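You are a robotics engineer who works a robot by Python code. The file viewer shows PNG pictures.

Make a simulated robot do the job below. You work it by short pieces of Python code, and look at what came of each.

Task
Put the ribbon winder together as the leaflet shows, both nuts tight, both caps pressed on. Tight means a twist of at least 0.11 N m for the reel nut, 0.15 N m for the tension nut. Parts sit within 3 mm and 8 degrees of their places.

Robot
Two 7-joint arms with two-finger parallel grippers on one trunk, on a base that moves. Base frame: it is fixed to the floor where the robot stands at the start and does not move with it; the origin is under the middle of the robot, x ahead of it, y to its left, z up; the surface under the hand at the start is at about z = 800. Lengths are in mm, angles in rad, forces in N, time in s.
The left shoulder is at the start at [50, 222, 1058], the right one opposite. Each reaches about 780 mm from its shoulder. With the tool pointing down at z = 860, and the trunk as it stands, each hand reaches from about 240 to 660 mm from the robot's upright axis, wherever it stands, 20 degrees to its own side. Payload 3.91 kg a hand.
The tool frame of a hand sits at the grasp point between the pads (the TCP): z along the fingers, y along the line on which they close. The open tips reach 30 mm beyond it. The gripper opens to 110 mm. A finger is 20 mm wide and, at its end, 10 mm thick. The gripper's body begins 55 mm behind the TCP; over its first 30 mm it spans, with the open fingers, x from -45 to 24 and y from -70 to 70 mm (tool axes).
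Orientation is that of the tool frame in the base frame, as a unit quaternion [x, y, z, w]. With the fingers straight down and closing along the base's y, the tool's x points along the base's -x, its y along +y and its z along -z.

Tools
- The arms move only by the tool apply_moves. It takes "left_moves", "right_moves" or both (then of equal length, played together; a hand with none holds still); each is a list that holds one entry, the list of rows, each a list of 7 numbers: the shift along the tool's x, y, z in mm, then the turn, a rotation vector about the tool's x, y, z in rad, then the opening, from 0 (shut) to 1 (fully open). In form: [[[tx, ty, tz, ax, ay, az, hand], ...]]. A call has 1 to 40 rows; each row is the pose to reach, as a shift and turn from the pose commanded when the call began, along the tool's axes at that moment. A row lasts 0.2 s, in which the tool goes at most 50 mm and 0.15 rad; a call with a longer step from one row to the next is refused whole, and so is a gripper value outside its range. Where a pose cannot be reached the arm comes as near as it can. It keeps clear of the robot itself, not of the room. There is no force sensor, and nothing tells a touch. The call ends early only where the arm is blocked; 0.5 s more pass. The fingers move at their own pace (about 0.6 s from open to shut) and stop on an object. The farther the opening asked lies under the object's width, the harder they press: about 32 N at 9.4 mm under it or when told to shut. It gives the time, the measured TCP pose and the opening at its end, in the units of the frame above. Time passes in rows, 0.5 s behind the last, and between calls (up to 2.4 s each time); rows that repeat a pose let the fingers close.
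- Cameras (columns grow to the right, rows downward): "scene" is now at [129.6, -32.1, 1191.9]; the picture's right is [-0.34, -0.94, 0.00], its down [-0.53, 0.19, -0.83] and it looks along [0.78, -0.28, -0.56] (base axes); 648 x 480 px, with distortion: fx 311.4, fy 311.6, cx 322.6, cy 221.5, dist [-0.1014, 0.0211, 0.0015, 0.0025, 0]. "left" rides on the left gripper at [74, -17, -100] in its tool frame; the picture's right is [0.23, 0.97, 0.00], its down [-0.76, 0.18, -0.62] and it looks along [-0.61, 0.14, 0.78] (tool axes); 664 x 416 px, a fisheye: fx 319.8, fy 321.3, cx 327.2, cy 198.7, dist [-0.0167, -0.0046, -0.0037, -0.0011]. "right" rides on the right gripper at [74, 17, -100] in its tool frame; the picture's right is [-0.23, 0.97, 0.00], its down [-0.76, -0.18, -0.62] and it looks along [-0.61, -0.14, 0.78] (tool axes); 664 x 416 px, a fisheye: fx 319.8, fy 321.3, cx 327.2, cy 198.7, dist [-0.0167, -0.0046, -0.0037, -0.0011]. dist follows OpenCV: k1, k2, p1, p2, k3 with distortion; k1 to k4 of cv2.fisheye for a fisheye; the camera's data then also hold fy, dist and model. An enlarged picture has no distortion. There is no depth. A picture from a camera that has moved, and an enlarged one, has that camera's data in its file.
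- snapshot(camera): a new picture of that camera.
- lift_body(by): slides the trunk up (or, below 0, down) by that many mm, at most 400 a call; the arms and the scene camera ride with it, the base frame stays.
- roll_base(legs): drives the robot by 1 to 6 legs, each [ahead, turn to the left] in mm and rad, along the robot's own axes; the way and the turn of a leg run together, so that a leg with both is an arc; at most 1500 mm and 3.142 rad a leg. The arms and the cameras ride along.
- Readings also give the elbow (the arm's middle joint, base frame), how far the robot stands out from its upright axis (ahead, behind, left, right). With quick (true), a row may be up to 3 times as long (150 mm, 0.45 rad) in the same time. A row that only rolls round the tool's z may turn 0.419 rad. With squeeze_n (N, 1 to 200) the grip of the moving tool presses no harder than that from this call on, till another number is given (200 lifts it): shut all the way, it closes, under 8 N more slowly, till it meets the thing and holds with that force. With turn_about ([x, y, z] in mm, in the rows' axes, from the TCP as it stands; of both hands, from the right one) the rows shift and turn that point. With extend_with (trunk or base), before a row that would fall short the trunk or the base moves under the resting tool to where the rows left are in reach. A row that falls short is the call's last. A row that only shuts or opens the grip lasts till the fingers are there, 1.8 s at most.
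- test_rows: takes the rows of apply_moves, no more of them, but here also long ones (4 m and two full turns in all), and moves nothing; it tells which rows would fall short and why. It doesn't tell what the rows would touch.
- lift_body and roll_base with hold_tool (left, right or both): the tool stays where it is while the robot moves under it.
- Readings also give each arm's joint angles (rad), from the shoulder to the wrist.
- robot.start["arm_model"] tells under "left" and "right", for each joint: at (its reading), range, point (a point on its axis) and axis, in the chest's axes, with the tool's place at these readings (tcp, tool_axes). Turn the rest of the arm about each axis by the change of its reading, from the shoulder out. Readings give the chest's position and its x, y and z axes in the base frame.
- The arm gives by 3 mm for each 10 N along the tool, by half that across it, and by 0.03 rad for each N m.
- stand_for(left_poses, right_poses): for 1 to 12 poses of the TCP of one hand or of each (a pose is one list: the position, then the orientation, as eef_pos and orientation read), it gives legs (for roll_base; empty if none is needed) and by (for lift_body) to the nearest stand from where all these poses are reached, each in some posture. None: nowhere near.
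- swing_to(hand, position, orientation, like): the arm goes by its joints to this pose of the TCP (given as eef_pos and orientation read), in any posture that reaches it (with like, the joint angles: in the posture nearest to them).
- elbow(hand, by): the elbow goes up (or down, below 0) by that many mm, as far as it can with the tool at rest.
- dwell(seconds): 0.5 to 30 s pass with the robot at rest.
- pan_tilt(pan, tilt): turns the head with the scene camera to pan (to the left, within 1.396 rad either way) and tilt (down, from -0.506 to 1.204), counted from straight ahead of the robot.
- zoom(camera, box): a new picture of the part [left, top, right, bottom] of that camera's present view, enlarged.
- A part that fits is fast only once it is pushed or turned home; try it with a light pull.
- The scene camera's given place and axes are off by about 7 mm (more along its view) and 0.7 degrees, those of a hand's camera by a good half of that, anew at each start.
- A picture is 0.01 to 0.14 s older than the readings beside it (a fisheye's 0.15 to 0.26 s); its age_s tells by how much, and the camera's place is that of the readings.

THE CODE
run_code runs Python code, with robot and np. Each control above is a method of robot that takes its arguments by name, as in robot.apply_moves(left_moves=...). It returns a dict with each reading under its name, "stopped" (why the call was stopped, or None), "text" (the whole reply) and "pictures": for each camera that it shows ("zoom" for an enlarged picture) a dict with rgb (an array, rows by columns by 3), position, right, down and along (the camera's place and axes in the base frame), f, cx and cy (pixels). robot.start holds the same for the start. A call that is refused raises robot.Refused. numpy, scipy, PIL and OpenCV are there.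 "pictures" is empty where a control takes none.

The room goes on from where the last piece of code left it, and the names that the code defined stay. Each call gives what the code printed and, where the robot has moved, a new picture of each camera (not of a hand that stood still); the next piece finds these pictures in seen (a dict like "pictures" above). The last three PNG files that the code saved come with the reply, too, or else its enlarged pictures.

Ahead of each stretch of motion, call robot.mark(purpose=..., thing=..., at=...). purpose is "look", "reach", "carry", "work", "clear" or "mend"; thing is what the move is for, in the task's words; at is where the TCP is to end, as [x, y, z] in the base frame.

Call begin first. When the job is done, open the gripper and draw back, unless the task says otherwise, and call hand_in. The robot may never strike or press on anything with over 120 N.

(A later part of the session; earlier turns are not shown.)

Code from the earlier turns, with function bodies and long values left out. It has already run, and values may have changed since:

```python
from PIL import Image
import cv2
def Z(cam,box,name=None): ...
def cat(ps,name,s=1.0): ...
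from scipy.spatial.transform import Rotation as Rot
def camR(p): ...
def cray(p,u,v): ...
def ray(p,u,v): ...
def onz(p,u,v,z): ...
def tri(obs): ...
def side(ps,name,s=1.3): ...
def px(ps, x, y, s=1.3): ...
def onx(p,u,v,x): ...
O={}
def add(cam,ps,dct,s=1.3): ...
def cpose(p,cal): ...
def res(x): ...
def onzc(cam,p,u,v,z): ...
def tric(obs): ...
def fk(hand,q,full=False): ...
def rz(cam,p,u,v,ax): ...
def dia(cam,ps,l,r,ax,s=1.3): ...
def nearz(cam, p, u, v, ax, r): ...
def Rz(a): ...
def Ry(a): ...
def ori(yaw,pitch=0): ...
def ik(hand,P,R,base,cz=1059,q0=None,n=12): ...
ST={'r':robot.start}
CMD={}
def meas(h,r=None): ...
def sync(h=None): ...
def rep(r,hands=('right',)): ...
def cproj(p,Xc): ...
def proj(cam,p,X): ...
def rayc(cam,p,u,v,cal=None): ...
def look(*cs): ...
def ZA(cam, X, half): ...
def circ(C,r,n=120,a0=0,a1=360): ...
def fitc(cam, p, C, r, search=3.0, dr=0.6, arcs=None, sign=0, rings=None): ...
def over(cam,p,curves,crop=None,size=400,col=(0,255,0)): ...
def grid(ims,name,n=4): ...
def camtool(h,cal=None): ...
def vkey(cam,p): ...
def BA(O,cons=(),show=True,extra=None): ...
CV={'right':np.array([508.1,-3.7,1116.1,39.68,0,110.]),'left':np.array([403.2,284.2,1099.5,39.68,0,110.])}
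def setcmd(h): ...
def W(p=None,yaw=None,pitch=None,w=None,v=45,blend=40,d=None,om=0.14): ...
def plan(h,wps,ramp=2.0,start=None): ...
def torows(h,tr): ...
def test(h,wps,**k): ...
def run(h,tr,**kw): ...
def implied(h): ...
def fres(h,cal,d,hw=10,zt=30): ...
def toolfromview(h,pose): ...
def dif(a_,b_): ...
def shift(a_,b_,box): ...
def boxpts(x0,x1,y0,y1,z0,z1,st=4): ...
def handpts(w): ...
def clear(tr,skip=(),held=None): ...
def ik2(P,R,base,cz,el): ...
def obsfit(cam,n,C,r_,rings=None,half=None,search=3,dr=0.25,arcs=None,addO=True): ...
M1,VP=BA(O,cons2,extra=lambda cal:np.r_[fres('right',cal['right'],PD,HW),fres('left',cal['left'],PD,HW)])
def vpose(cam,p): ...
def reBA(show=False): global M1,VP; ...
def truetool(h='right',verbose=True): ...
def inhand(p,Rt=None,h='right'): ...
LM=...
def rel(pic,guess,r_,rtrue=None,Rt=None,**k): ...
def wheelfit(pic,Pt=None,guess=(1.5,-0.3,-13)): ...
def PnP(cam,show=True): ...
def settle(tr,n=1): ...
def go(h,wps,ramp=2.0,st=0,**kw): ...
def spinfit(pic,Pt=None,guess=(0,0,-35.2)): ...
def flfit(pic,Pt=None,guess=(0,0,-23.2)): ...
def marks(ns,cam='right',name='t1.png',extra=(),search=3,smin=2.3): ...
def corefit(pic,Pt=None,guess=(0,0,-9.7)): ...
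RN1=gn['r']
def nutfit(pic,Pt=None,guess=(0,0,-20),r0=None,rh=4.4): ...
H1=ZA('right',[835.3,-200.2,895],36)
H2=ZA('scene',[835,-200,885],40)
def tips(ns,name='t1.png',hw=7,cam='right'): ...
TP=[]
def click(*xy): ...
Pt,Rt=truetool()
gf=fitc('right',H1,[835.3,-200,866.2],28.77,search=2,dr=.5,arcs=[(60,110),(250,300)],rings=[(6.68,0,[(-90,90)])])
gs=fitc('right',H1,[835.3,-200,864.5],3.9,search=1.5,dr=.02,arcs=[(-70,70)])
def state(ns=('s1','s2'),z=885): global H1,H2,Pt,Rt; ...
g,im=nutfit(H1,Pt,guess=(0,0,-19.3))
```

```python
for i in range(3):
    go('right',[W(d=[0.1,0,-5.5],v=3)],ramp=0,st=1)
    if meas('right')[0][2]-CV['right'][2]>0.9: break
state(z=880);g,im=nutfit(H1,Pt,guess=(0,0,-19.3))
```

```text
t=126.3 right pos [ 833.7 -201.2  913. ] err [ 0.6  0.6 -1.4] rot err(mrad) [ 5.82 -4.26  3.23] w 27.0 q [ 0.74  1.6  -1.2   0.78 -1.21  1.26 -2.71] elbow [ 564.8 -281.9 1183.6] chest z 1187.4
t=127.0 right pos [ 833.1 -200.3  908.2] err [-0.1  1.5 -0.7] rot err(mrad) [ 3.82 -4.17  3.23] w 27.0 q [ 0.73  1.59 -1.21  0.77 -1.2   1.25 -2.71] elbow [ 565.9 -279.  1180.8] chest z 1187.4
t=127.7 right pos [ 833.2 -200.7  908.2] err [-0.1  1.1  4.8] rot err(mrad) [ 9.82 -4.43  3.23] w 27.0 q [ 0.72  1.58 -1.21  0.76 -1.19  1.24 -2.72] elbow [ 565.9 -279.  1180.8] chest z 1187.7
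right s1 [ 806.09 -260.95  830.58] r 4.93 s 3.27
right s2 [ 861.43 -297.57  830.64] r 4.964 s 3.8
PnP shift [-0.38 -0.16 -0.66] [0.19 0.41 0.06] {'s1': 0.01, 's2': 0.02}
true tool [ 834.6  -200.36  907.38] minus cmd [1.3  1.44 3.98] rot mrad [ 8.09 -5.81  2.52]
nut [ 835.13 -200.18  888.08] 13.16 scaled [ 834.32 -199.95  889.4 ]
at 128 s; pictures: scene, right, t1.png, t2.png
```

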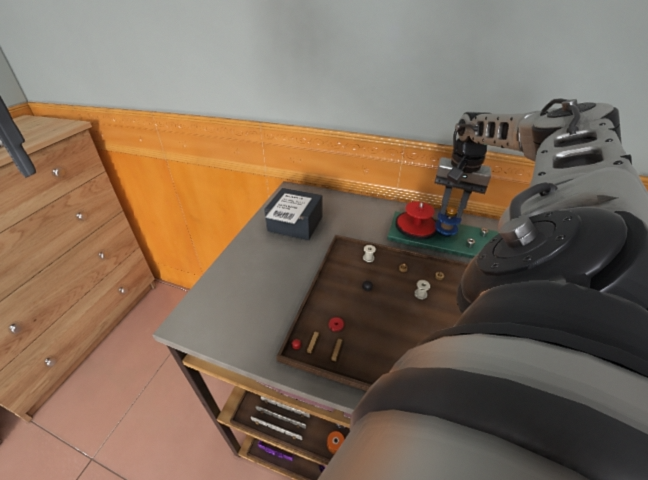

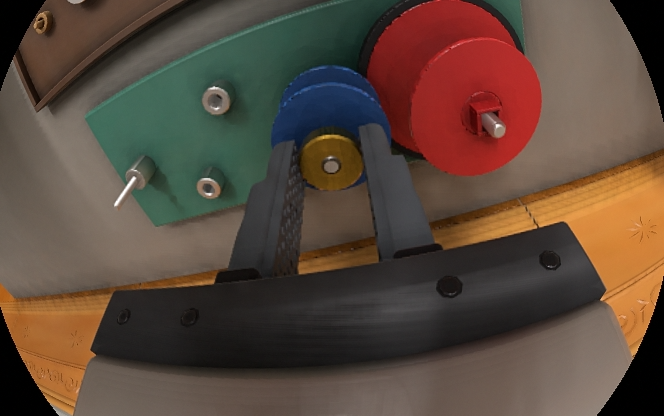

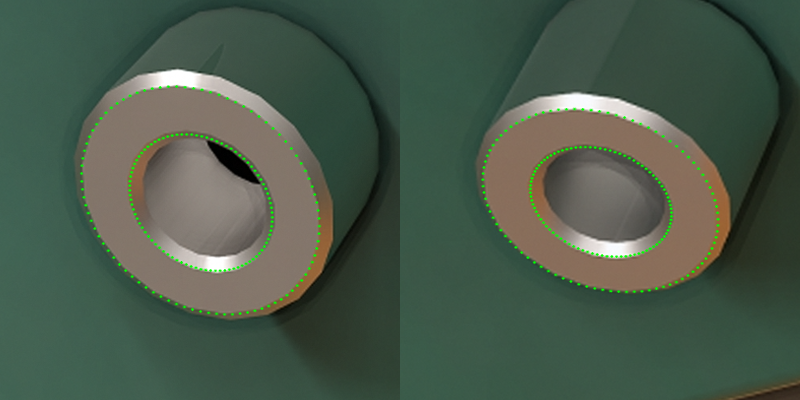

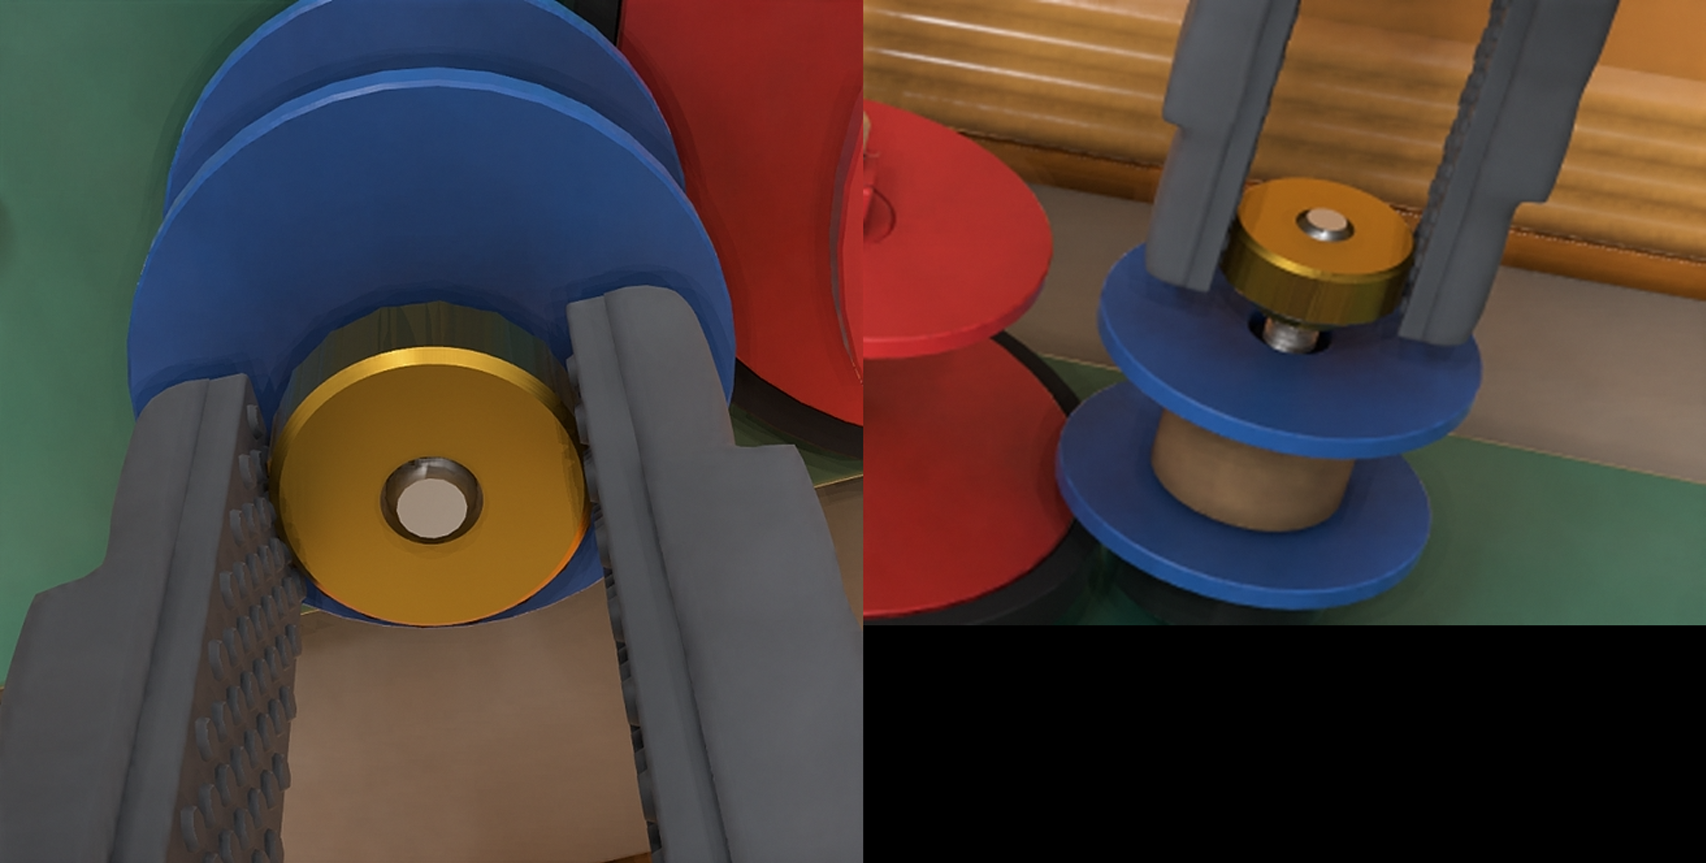

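```python
def roll(deg,step=14,dz=0,w=None,st=1,h='right',**kw):
    n=int(np.ceil(abs(deg)/step))+1;s=np.arange(1,n+1)/n;a_=min(.5,1/n);vm=1/(1-a_)
    s=np.where(s<a_,vm*s**2/(2*a_),np.where(s>1-a_,1-vm*(1-s)**2/(2*a_),vm*(s-a_/2)))
    tr=np.tile(CV[h],(n,1));tr[:,3]+=deg*s;tr[:,2]+=dz*s
    if w is not None: tr[:,5]=w
    return run(h,settle(tr,st),**kw)
robot.mark(purpose='work',thing='reel nut',at=[833.3,-201.8,901])
PRE=(H1,H2)
roll(-90)
def stick(show=True):
    # height of the thread's tip above the nut's top, from the hand camera
    z=ZA('right',[835.3,-200.1,886],20);q=inhand(z)
    g=fitc('right',q,[0,0,-19.3],RN1,search=2,dr=.02,arcs=[(125,235),(-55,55)]);o=q['_pose'][0]
    h0=889.3-(Pt[2]-19.3);gt=fitc('right',q,g['C']+[0,0,h0],2.95,search=1.5,dr=.1);r_,zz=rz('right',q,*gt['uv'],g['C'])
    print('nut in hand',CMD['right'][1].T@g['C'],'tip above nut',round(zz-g['C'][2],2),'miss',round(r_,2));return z,over('right',q,g['draw']+gt['draw'],size=664)
state(ns=('s1','s2','rollR','rollL','felt'),z=880);z,im=stick();Image.fromarray(im).save('t3.png')
```

```text
t=129.7 right pos [ 833.5 -201.2  908.5] err [0.2 0.6 5.1] rot err(mrad) [11.06 -6.15  6.63] w 26.5 q [ 0.68  1.58 -1.17  0.76 -1.19  1.24 -1.15] elbow [ 567.1 -278.4 1180.1] chest z 1187.5
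right s1 [ 801.55 -261.07  830.58] r 4.91 s 3.34
right s2 [ 858.05 -295.04  830.64] r 4.985 s 0.71
s2 rejected
right rollR [ 620.05 -159.89  836.39] r 4.324 s 1.13
rollR rejected
rollL out of view
felt out of view
PnP shift [ 3.4  -0.21 -0.66] [ 0.1  -1.1   0.77] {'s1': 0.02}
true tool [ 839.37 -202.39  907.85] minus cmd [ 6.07 -0.59  4.45] rot mrad [10.06 -7.61  6.95]
nut in hand [-0.31  0.1  19.3 ] tip above nut 1.39 miss 0.02
at 130 s; pictures: scene, right, t1.png, t2.png, t3.png
```

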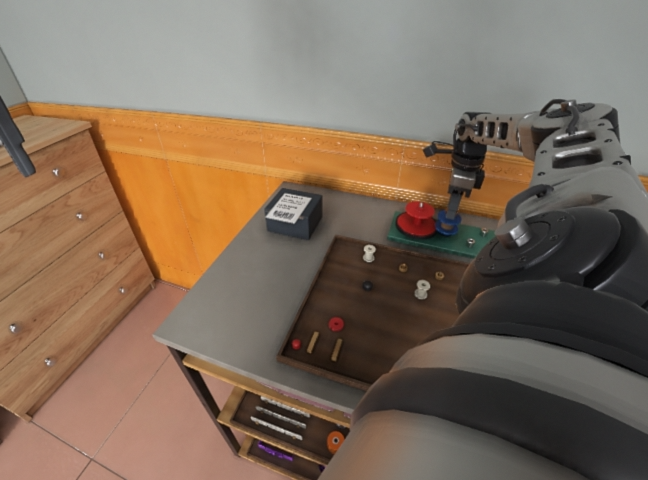

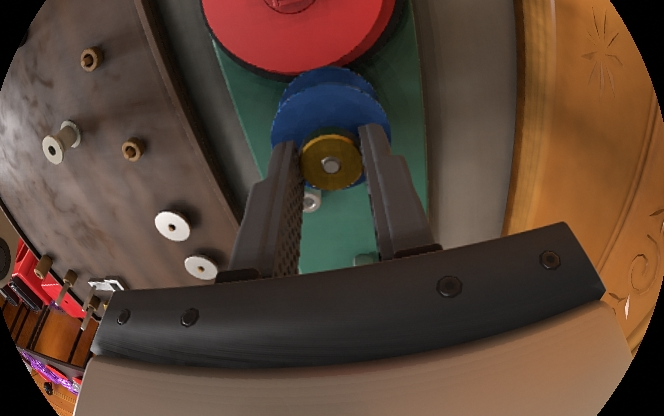

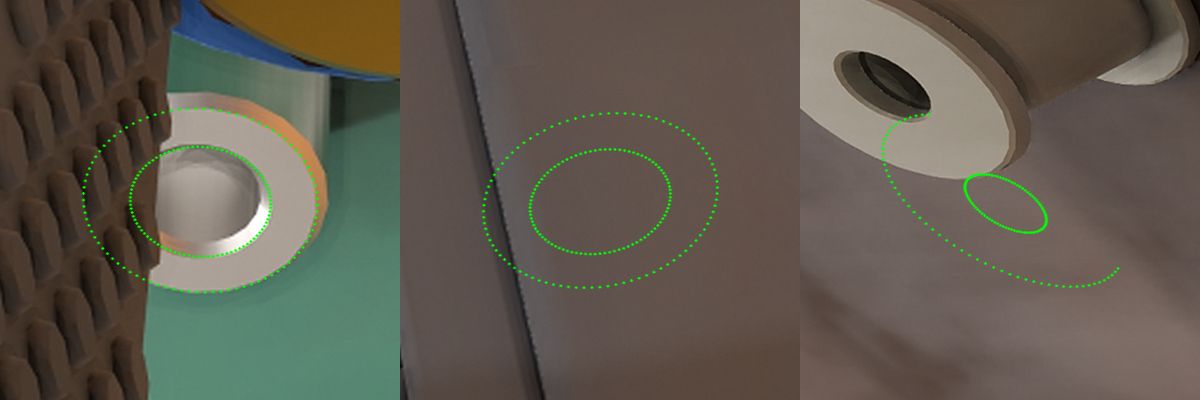

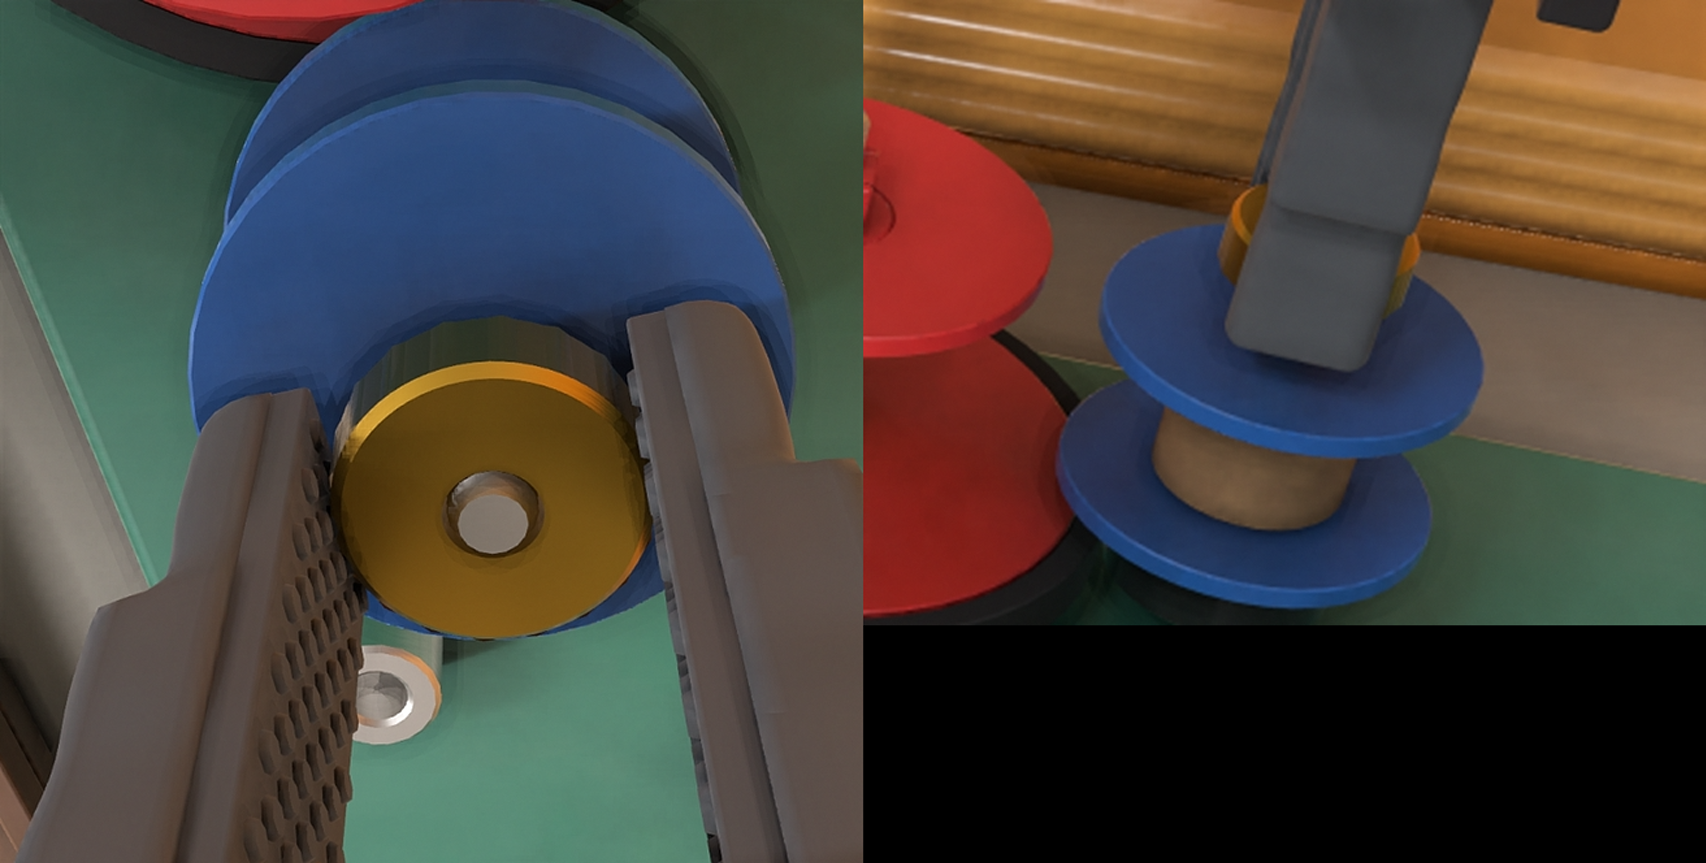

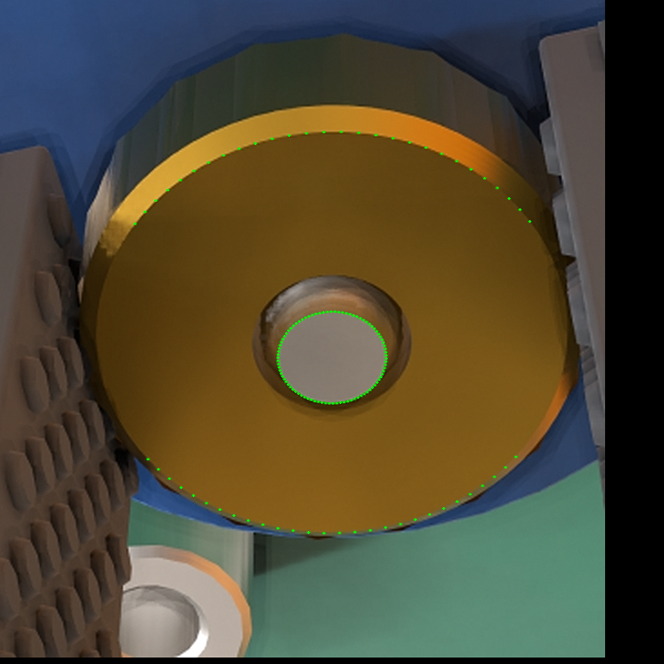

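```python
O['s1'].pop()
q=inhand(PRE[0],ori(-5));g=fitc('right',q,[0,0,-19.3],RN1,search=2,dr=.02,arcs=[(125,235),(-55,55)]);gt=fitc('right',q,g['C']+[0,0,1.3],2.95,search=1.5,dr=.1);print('before',ori(-5).T@g['C'],rz('right',q,*gt['uv'],g['C'])[1]-g['C'][2])
def crop(p,box,s=4,gain=1.8): 
    x0,y0,x1,y1=box;return np.clip(cv2.resize(p['rgb'][y0:y1,x0:x1],None,fx=s,fy=s,interpolation=cv2.INTER_CUBIC).astype(float)*gain,0,255).astype(np.uint8)
print(PRE[1]['cx'],H2['cx'],PRE[1]['cy'],H2['cy'])
Image.fromarray(np.vstack([crop(PRE[1],(140,300,460,481),3),crop(H2,(140,300,460,481),3)])).save('t1.png')
```

```text
before [-0.4   0.08 19.3 ] 0.9237358548512908
-1190.3 -1190.3 308.3 308.3
at 130 s; pictures: t1.png
```

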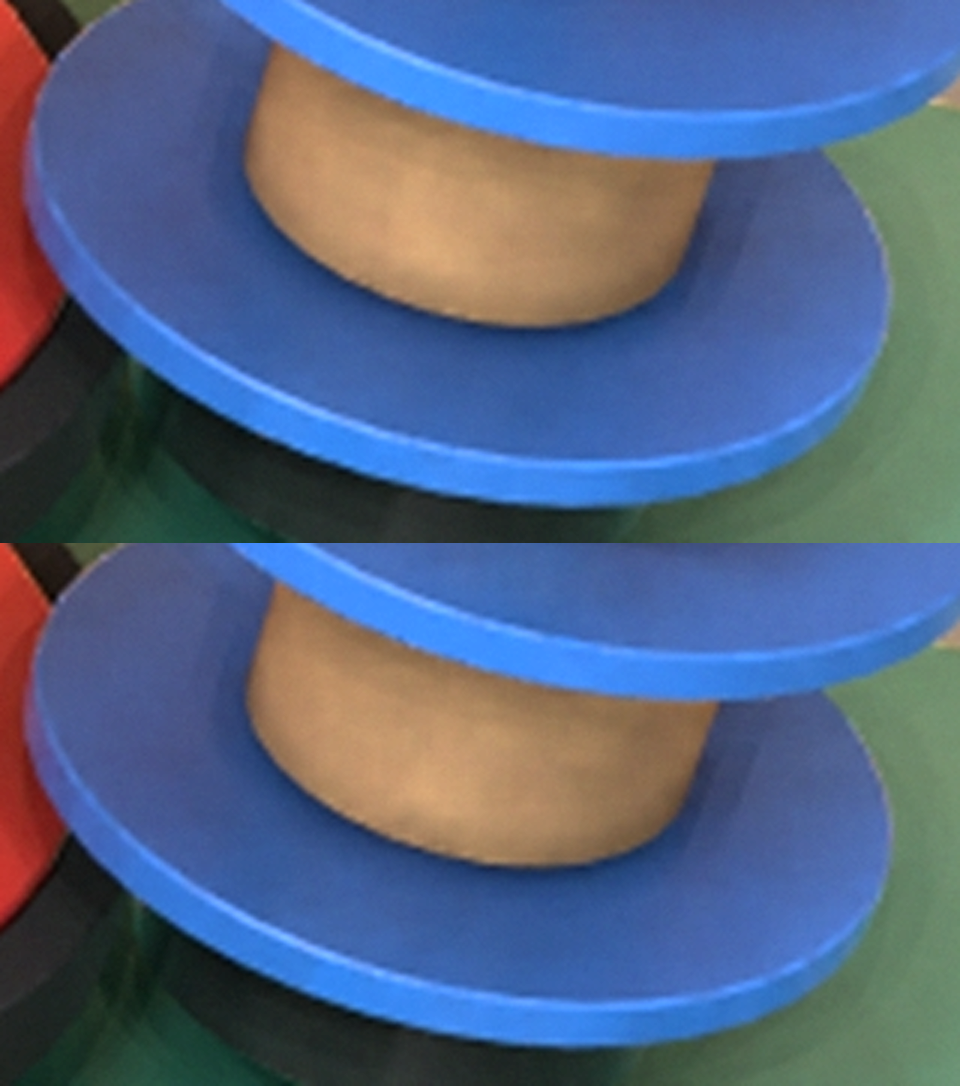

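```python
PRE=(H1,H2)
roll(-225,step=20,st=1)
def nutstate(rn=None,rt=2.95,ax=(835.3,-200.1),zt=889.3,ztop=-19.3,name='t3.png'):
    global H1,H2
    rn=rn or RN1;look('scene','right');zc=meas('right')[0][2]+ztop
    H1=Z('right',[296,132,366,202]);H2=ZA('scene',[ax[0],ax[1],zc-15],40);q=inhand(H1)
    g=fitc('right',q,[0,0,ztop],rn,search=2,dr=.02,arcs=[(125,235),(-55,55)])
    gt=fitc('right',q,g['C']+[0,0,zt-zc],rt,search=2,dr=.15);r_,zz=rz('right',q,*gt['uv'],g['C'])
    print('nut in hand',CMD['right'][1].T@g['C'],'tip above nut',round(zz-g['C'][2],2),'miss',round(r_,2))
    side([over('right',q,g['draw']+gt['draw'],size=664),H2],name);return zz-g['C'][2]
nutstate()
```

```text
t=132.7 right pos [ 833.4 -202.1  907.9] err [ 0.1 -0.3  4.5] rot err(mrad) [ 2.74 -7.51  6.07] w 26.5 q [ 0.58  1.58 -1.07  0.76 -1.19  1.24  2.78] elbow [ 567.1 -278.4 1180.1] chest z 1187.5
nut in hand [-0.47  0.1  19.3 ] tip above nut 2.02 miss 0.07
at 133 s; pictures: scene, right, t3.png
```

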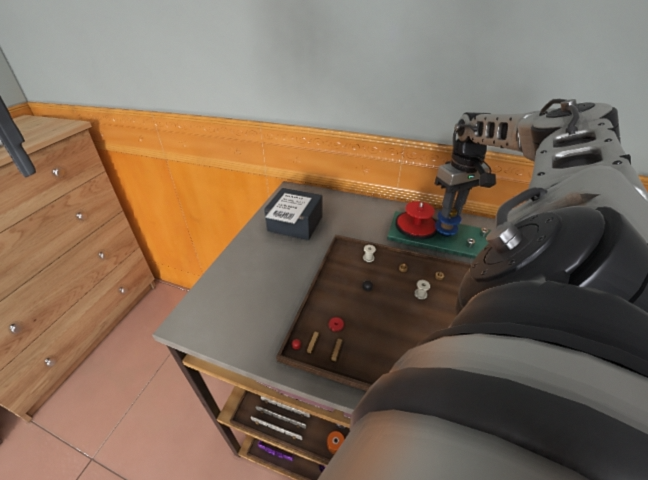

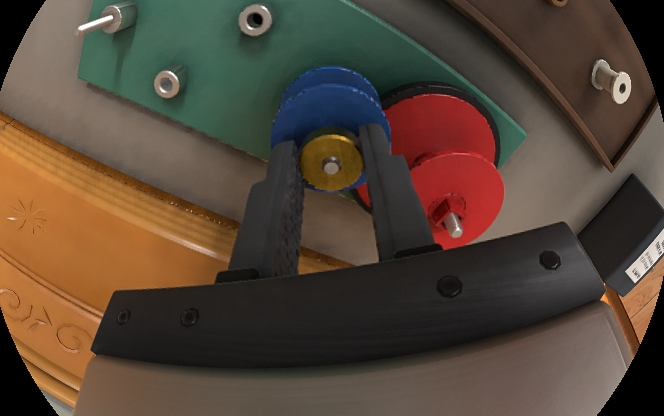

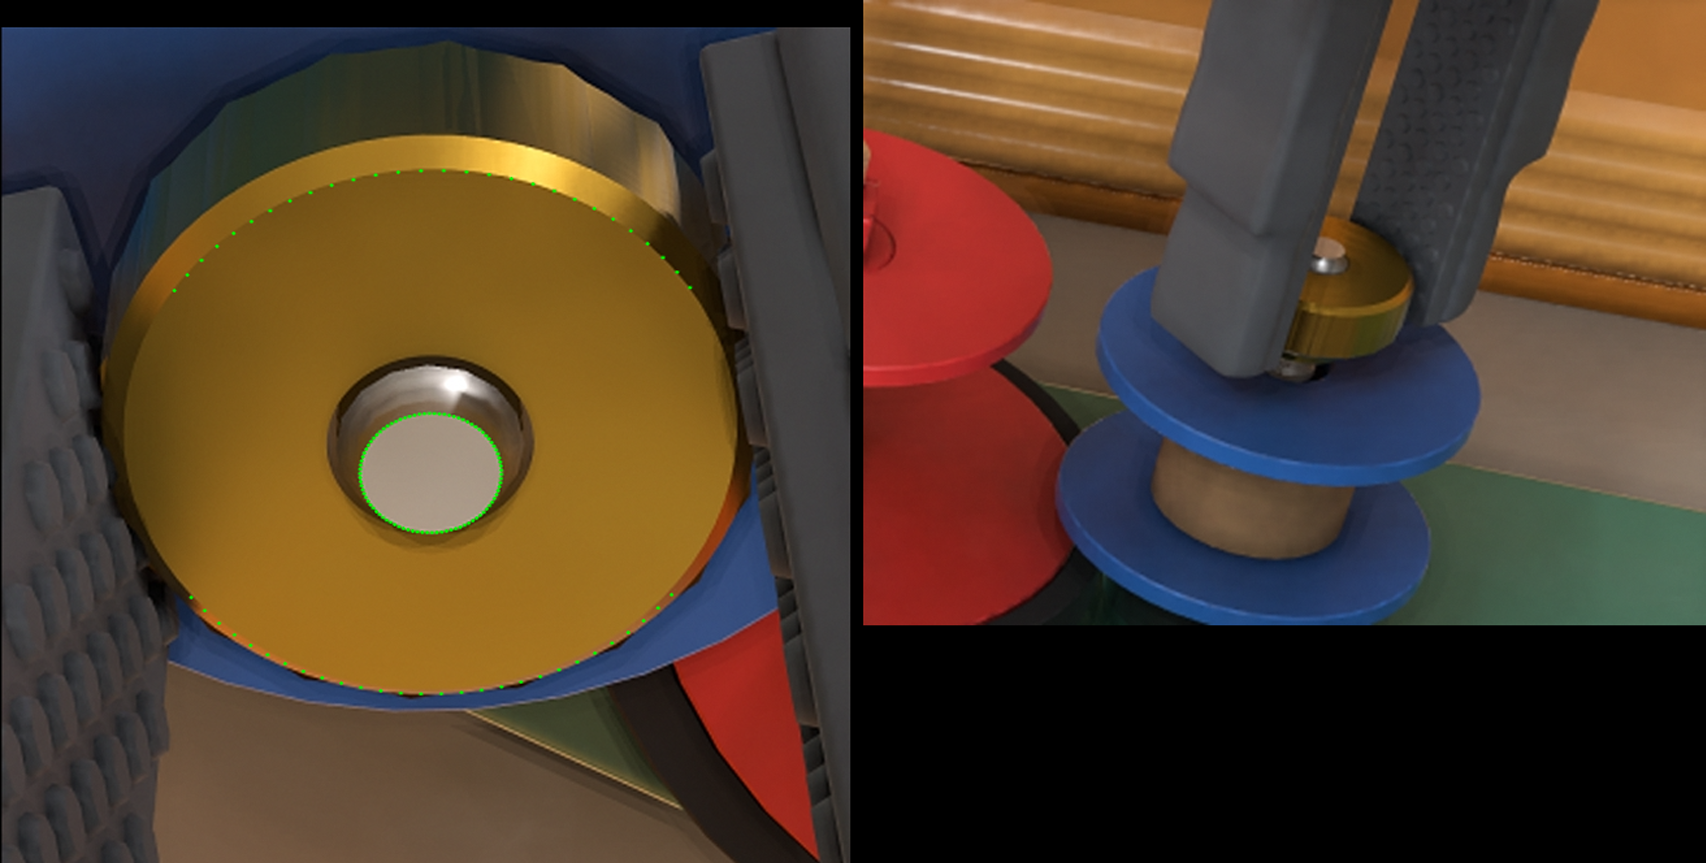

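```python
def rollrows(q,deg,step=23.5):
    n=int(np.ceil(abs(deg)/step))+1;s=np.arange(1,n+1)/n;a_=min(.5,1/n);vm=1/(1-a_)
    s=np.where(s<a_,vm*s**2/(2*a_),np.where(s>1-a_,1-vm*(1-s)**2/(2*a_),vm*(s-a_/2)))
    tr=np.tile(q,(n,1));tr[:,3]+=deg*s;return tr
def stroke(zn,y0=4,deg=-330,press=5.,wopen=35,step=23.5):
    q=CV['right'].copy();q[2]=zn;rows=[q.copy()]
    q[5]=wopen;rows.append(q.copy())
    t_=rollrows(q,y0-q[3]);rows+=list(t_);q=t_[-1].copy();rows.append(q.copy())
    q[5]=0;rows.append(q.copy())
    q[2]=zn-press;rows.append(q.copy())
    rows+=list(rollrows(q,deg,step));return np.array(rows)
ZN=908.6
tr=settle(stroke(ZN));print(len(tr));print(robot.test_rows(right_moves=[torows('right',tr)])['text'])
run('right',tr);tip=nutstate()
```

```text
37
every row is in reach
t=141.0 right pos [ 833.  -199.8  907. ] err [-0.3  2.   3.4] rot err(mrad) [ 1.17 -3.82  9.61] w 27.0 q [ 0.39  1.58 -0.88  0.76 -1.2   1.25  2.88] elbow [ 568.8 -276.8 1181.5] chest z 1187.5
nut in hand [ 1.35  0.21 19.3 ] tip above nut 3.0 miss 0.0
at 141 s; pictures: scene, right, t3.png
```

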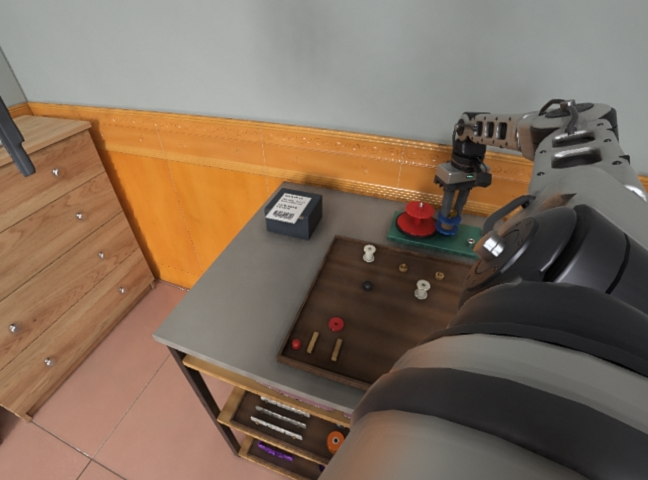

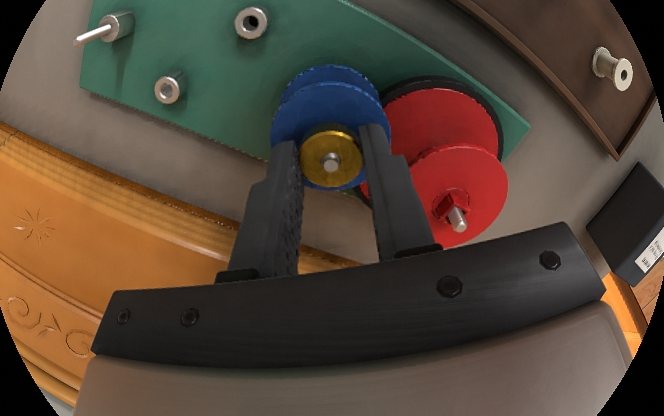

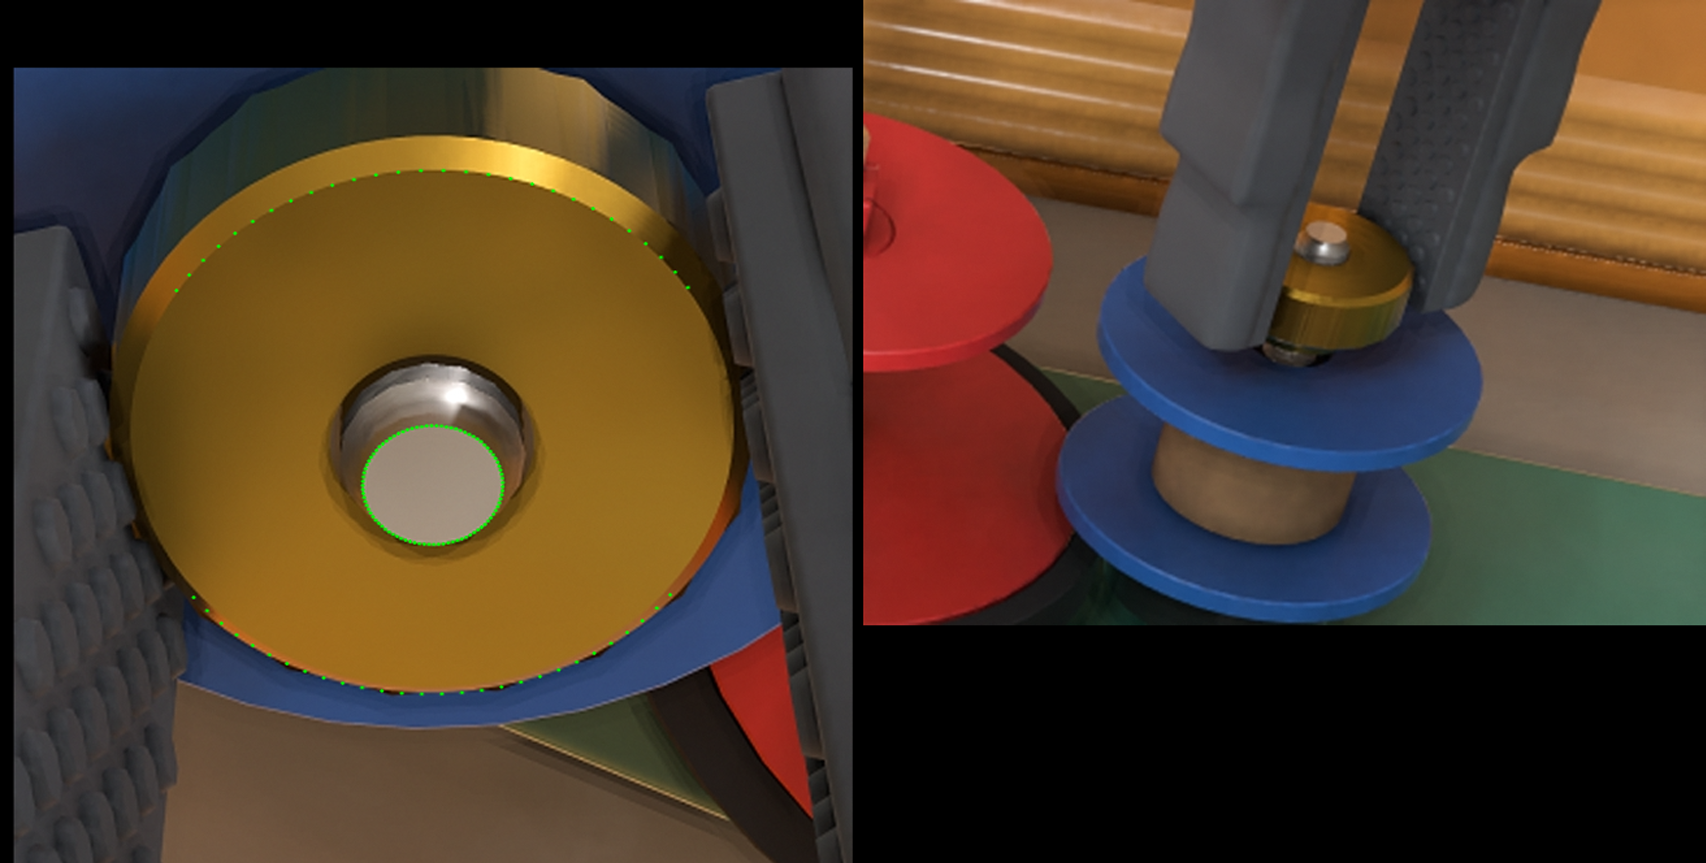

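```python
ZN-=1.9
for i in range(3):
    run('right',settle(stroke(ZN),1 if i==2 else 0));ZN-=1.15
tip=nutstate(zt=889.3)
```

```text
t=149.4 right pos [ 834.6 -200.9  904.9] err [1.3 0.9 3.2] rot err(mrad) [ 1.17 -3.82  9.61] w 27.0 q [ 0.27  1.58 -0.78  0.76 -1.19  1.24  2.88] elbow [ 566.7 -273.9 1180.7] chest z 1187.5
t=157.8 right pos [ 834.1 -202.2  904. ] err [ 0.8  -0.4   3.45] rot err(mrad) [ 6.75 -8.39  9.61] w 27.0 q [ 0.21  1.58 -0.72  0.76 -1.17  1.23  2.87] elbow [ 568.2 -274.  1178.1] chest z 1187.5
t=166.2 right pos [ 834.9 -201.7  903. ] err [1.6 0.1 3.6] rot err(mrad) [-0.74 -4.41  7.7 ] w 27.0 q [ 0.19  1.57 -0.67  0.75 -1.2   1.24  2.88] elbow [ 569.  -275.3 1179.5] chest z 1187.5
nut in hand [ 0.09  0.06 19.3 ] tip above nut 6.47 miss 0.02
at 166 s; pictures: scene, right, t3.png
```

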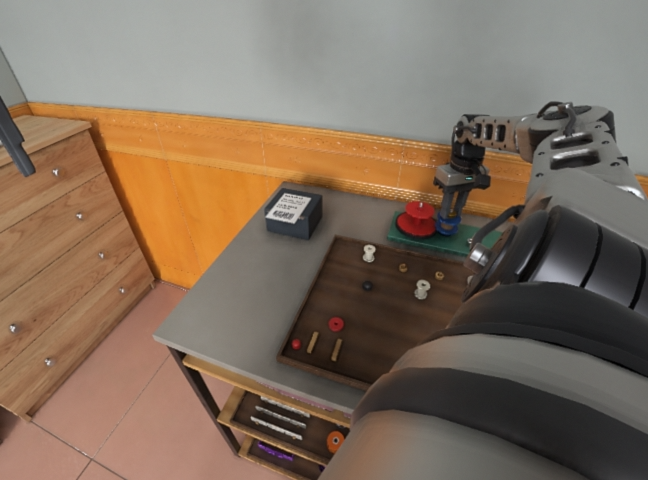

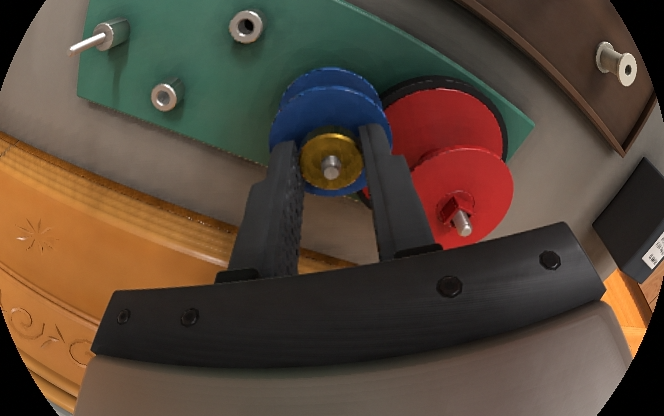

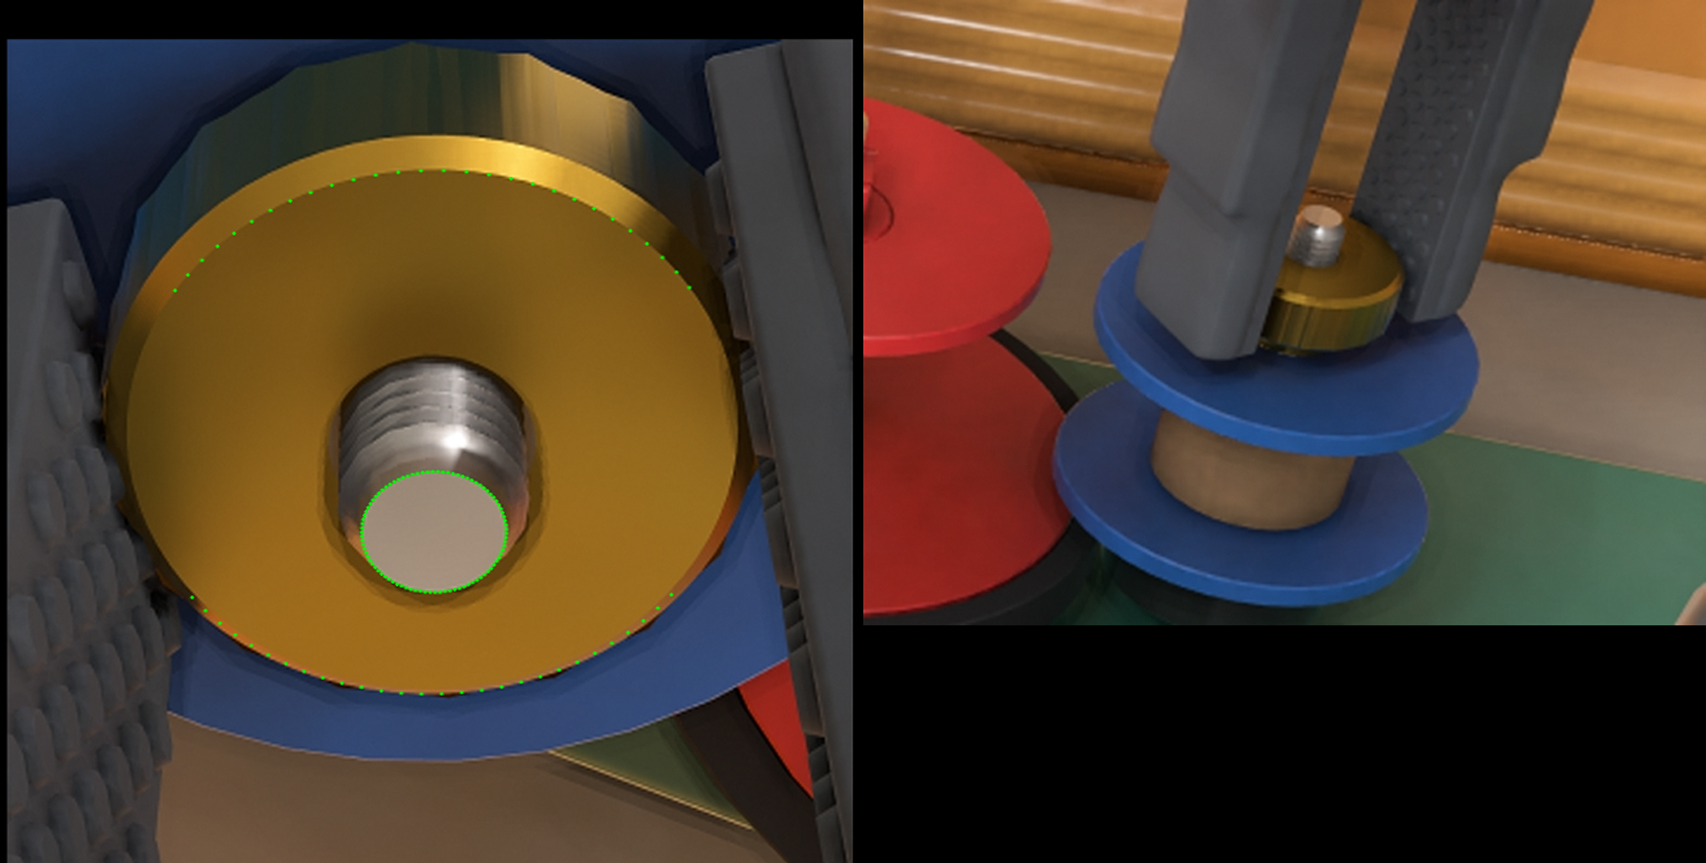

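```python
PREV=(H1,H2)
run('right',settle(stroke(ZN),1));ZN-=1.15
tip=nutstate(zt=889.3)
```

```text
t=174.5 right pos [ 834.9 -201.8  903. ] err [ 1.6  -0.    4.75] rot err(mrad) [-0.16 -6.32  7.7 ] w 27.0 q [ 0.17  1.57 -0.66  0.75 -1.2   1.24  2.88] elbow [ 565.9 -271.8 1180.4] chest z 1187.5
nut in hand [ 0.21  0.09 19.3 ] tip above nut 6.65 miss 0.01
at 174 s; pictures: scene, t3.png
```

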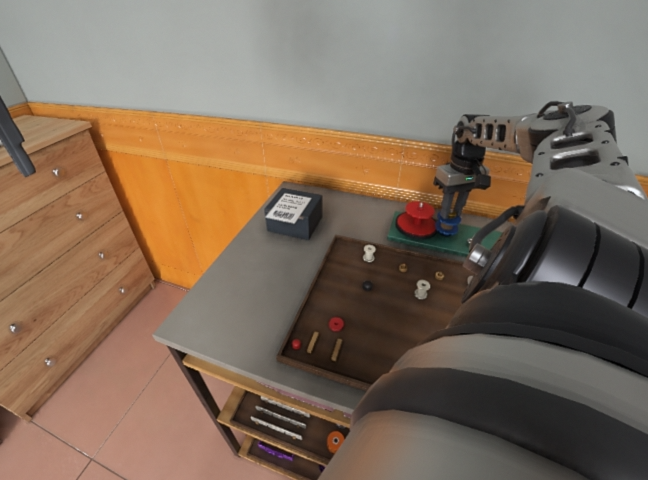

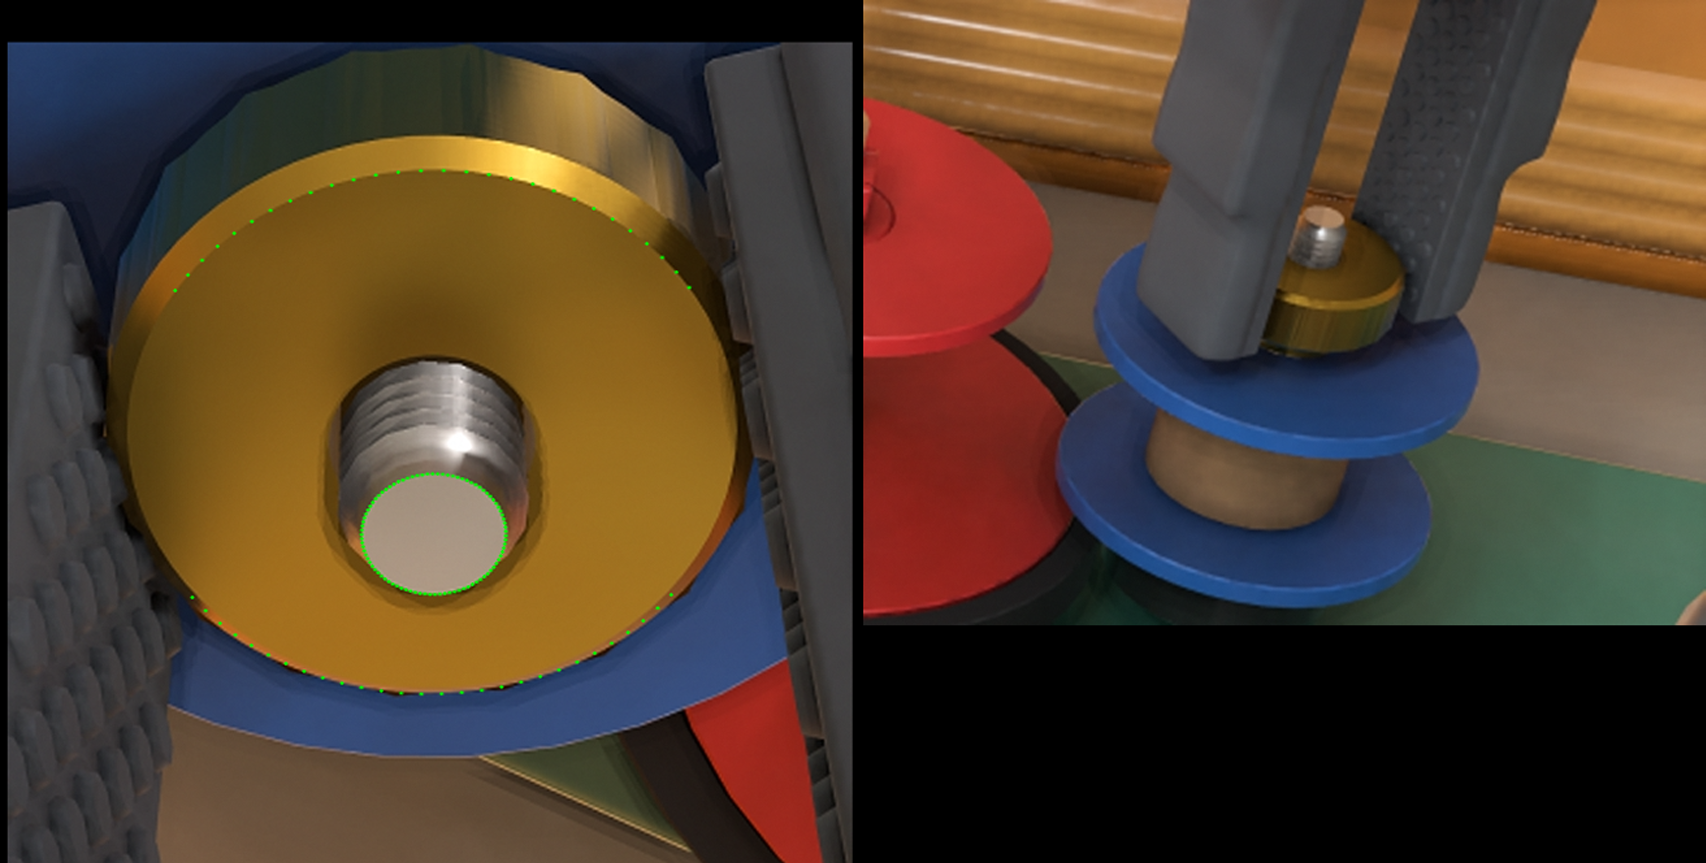

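```python
ZN=903.0+0.8+1.0
q=CV['right'].copy();q[2]=ZN;rows=[q.copy()];q[5]=35;rows.append(q.copy())
t_=rollrows(q,-262-q[3]);rows+=list(t_);q=t_[-1].copy();rows.append(q.copy());q[5]=0;rows.append(q.copy())
for dz in (4,8,12): q[2]=ZN-dz;rows.append(q.copy())
rows+=list(rollrows(q,-55,10))
robot.mark(purpose='work',thing='reel nut',at=[833.3,-201.8,903])
run('right',settle(np.array(rows),3))
tip=nutstate(zt=889.3,ztop=-20.5)
def yawnow(ns=('s1','s2','ttop','rollL','thr')):
    look('right');fs=marks(list(ns),smin=2.0);PnP('right');Pt,Rt=truetool()
    return 1000*Rot.from_matrix(Rt@CMD['right'][1].T).as_rotvec()[2]
YA=yawnow();print(YA,ST['r']['right_joint angles'])
```

```text
t=179.4 right pos [ 833.7 -200.6  901.5] err [0.4 1.2 8.7] rot err(mrad) [ 5.19 -2.26  5.69] w 26.9 q [ 0.2   1.55 -0.65  0.72 -1.23  1.25  2.71] elbow [ 568.2 -274.1 1174.9] chest z 1188.3
nut in hand [-1.98 -0.54 20.5 ] tip above nut 6.54 miss 0.19
right s1 [ 804.81 -260.09  830.58] r 4.925 s 2.64
right s2 [ 860.25 -296.75  830.64] r 4.968 s 3.7
right ttop [ 827.99 -343.59  866.42] r 1.85 s 4.28
right rollL [691.86 -29.09 836.27] r 4.371 s 8.87
right thr [ 835.04 -199.13  889.3 ] r 2.964 s 6.04
PnP shift [ 0.95 -0.56  0.13] [-2.46  2.4   1.84] {'rollL': 0.22, 's1': 0.25, 's2': 0.46, 'ttop': 2.37, 'thr': 0.31}
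true tool [ 835.53 -200.01  900.42] minus cmd [2.23 1.79 7.62] rot mrad [1.33 1.04 8.77]
8.766572745266576 [0.197, 1.548, -0.654, 0.723, -1.227, 1.255, 2.71]
at 179 s; pictures: scene, right, t3.png, t1.png
```

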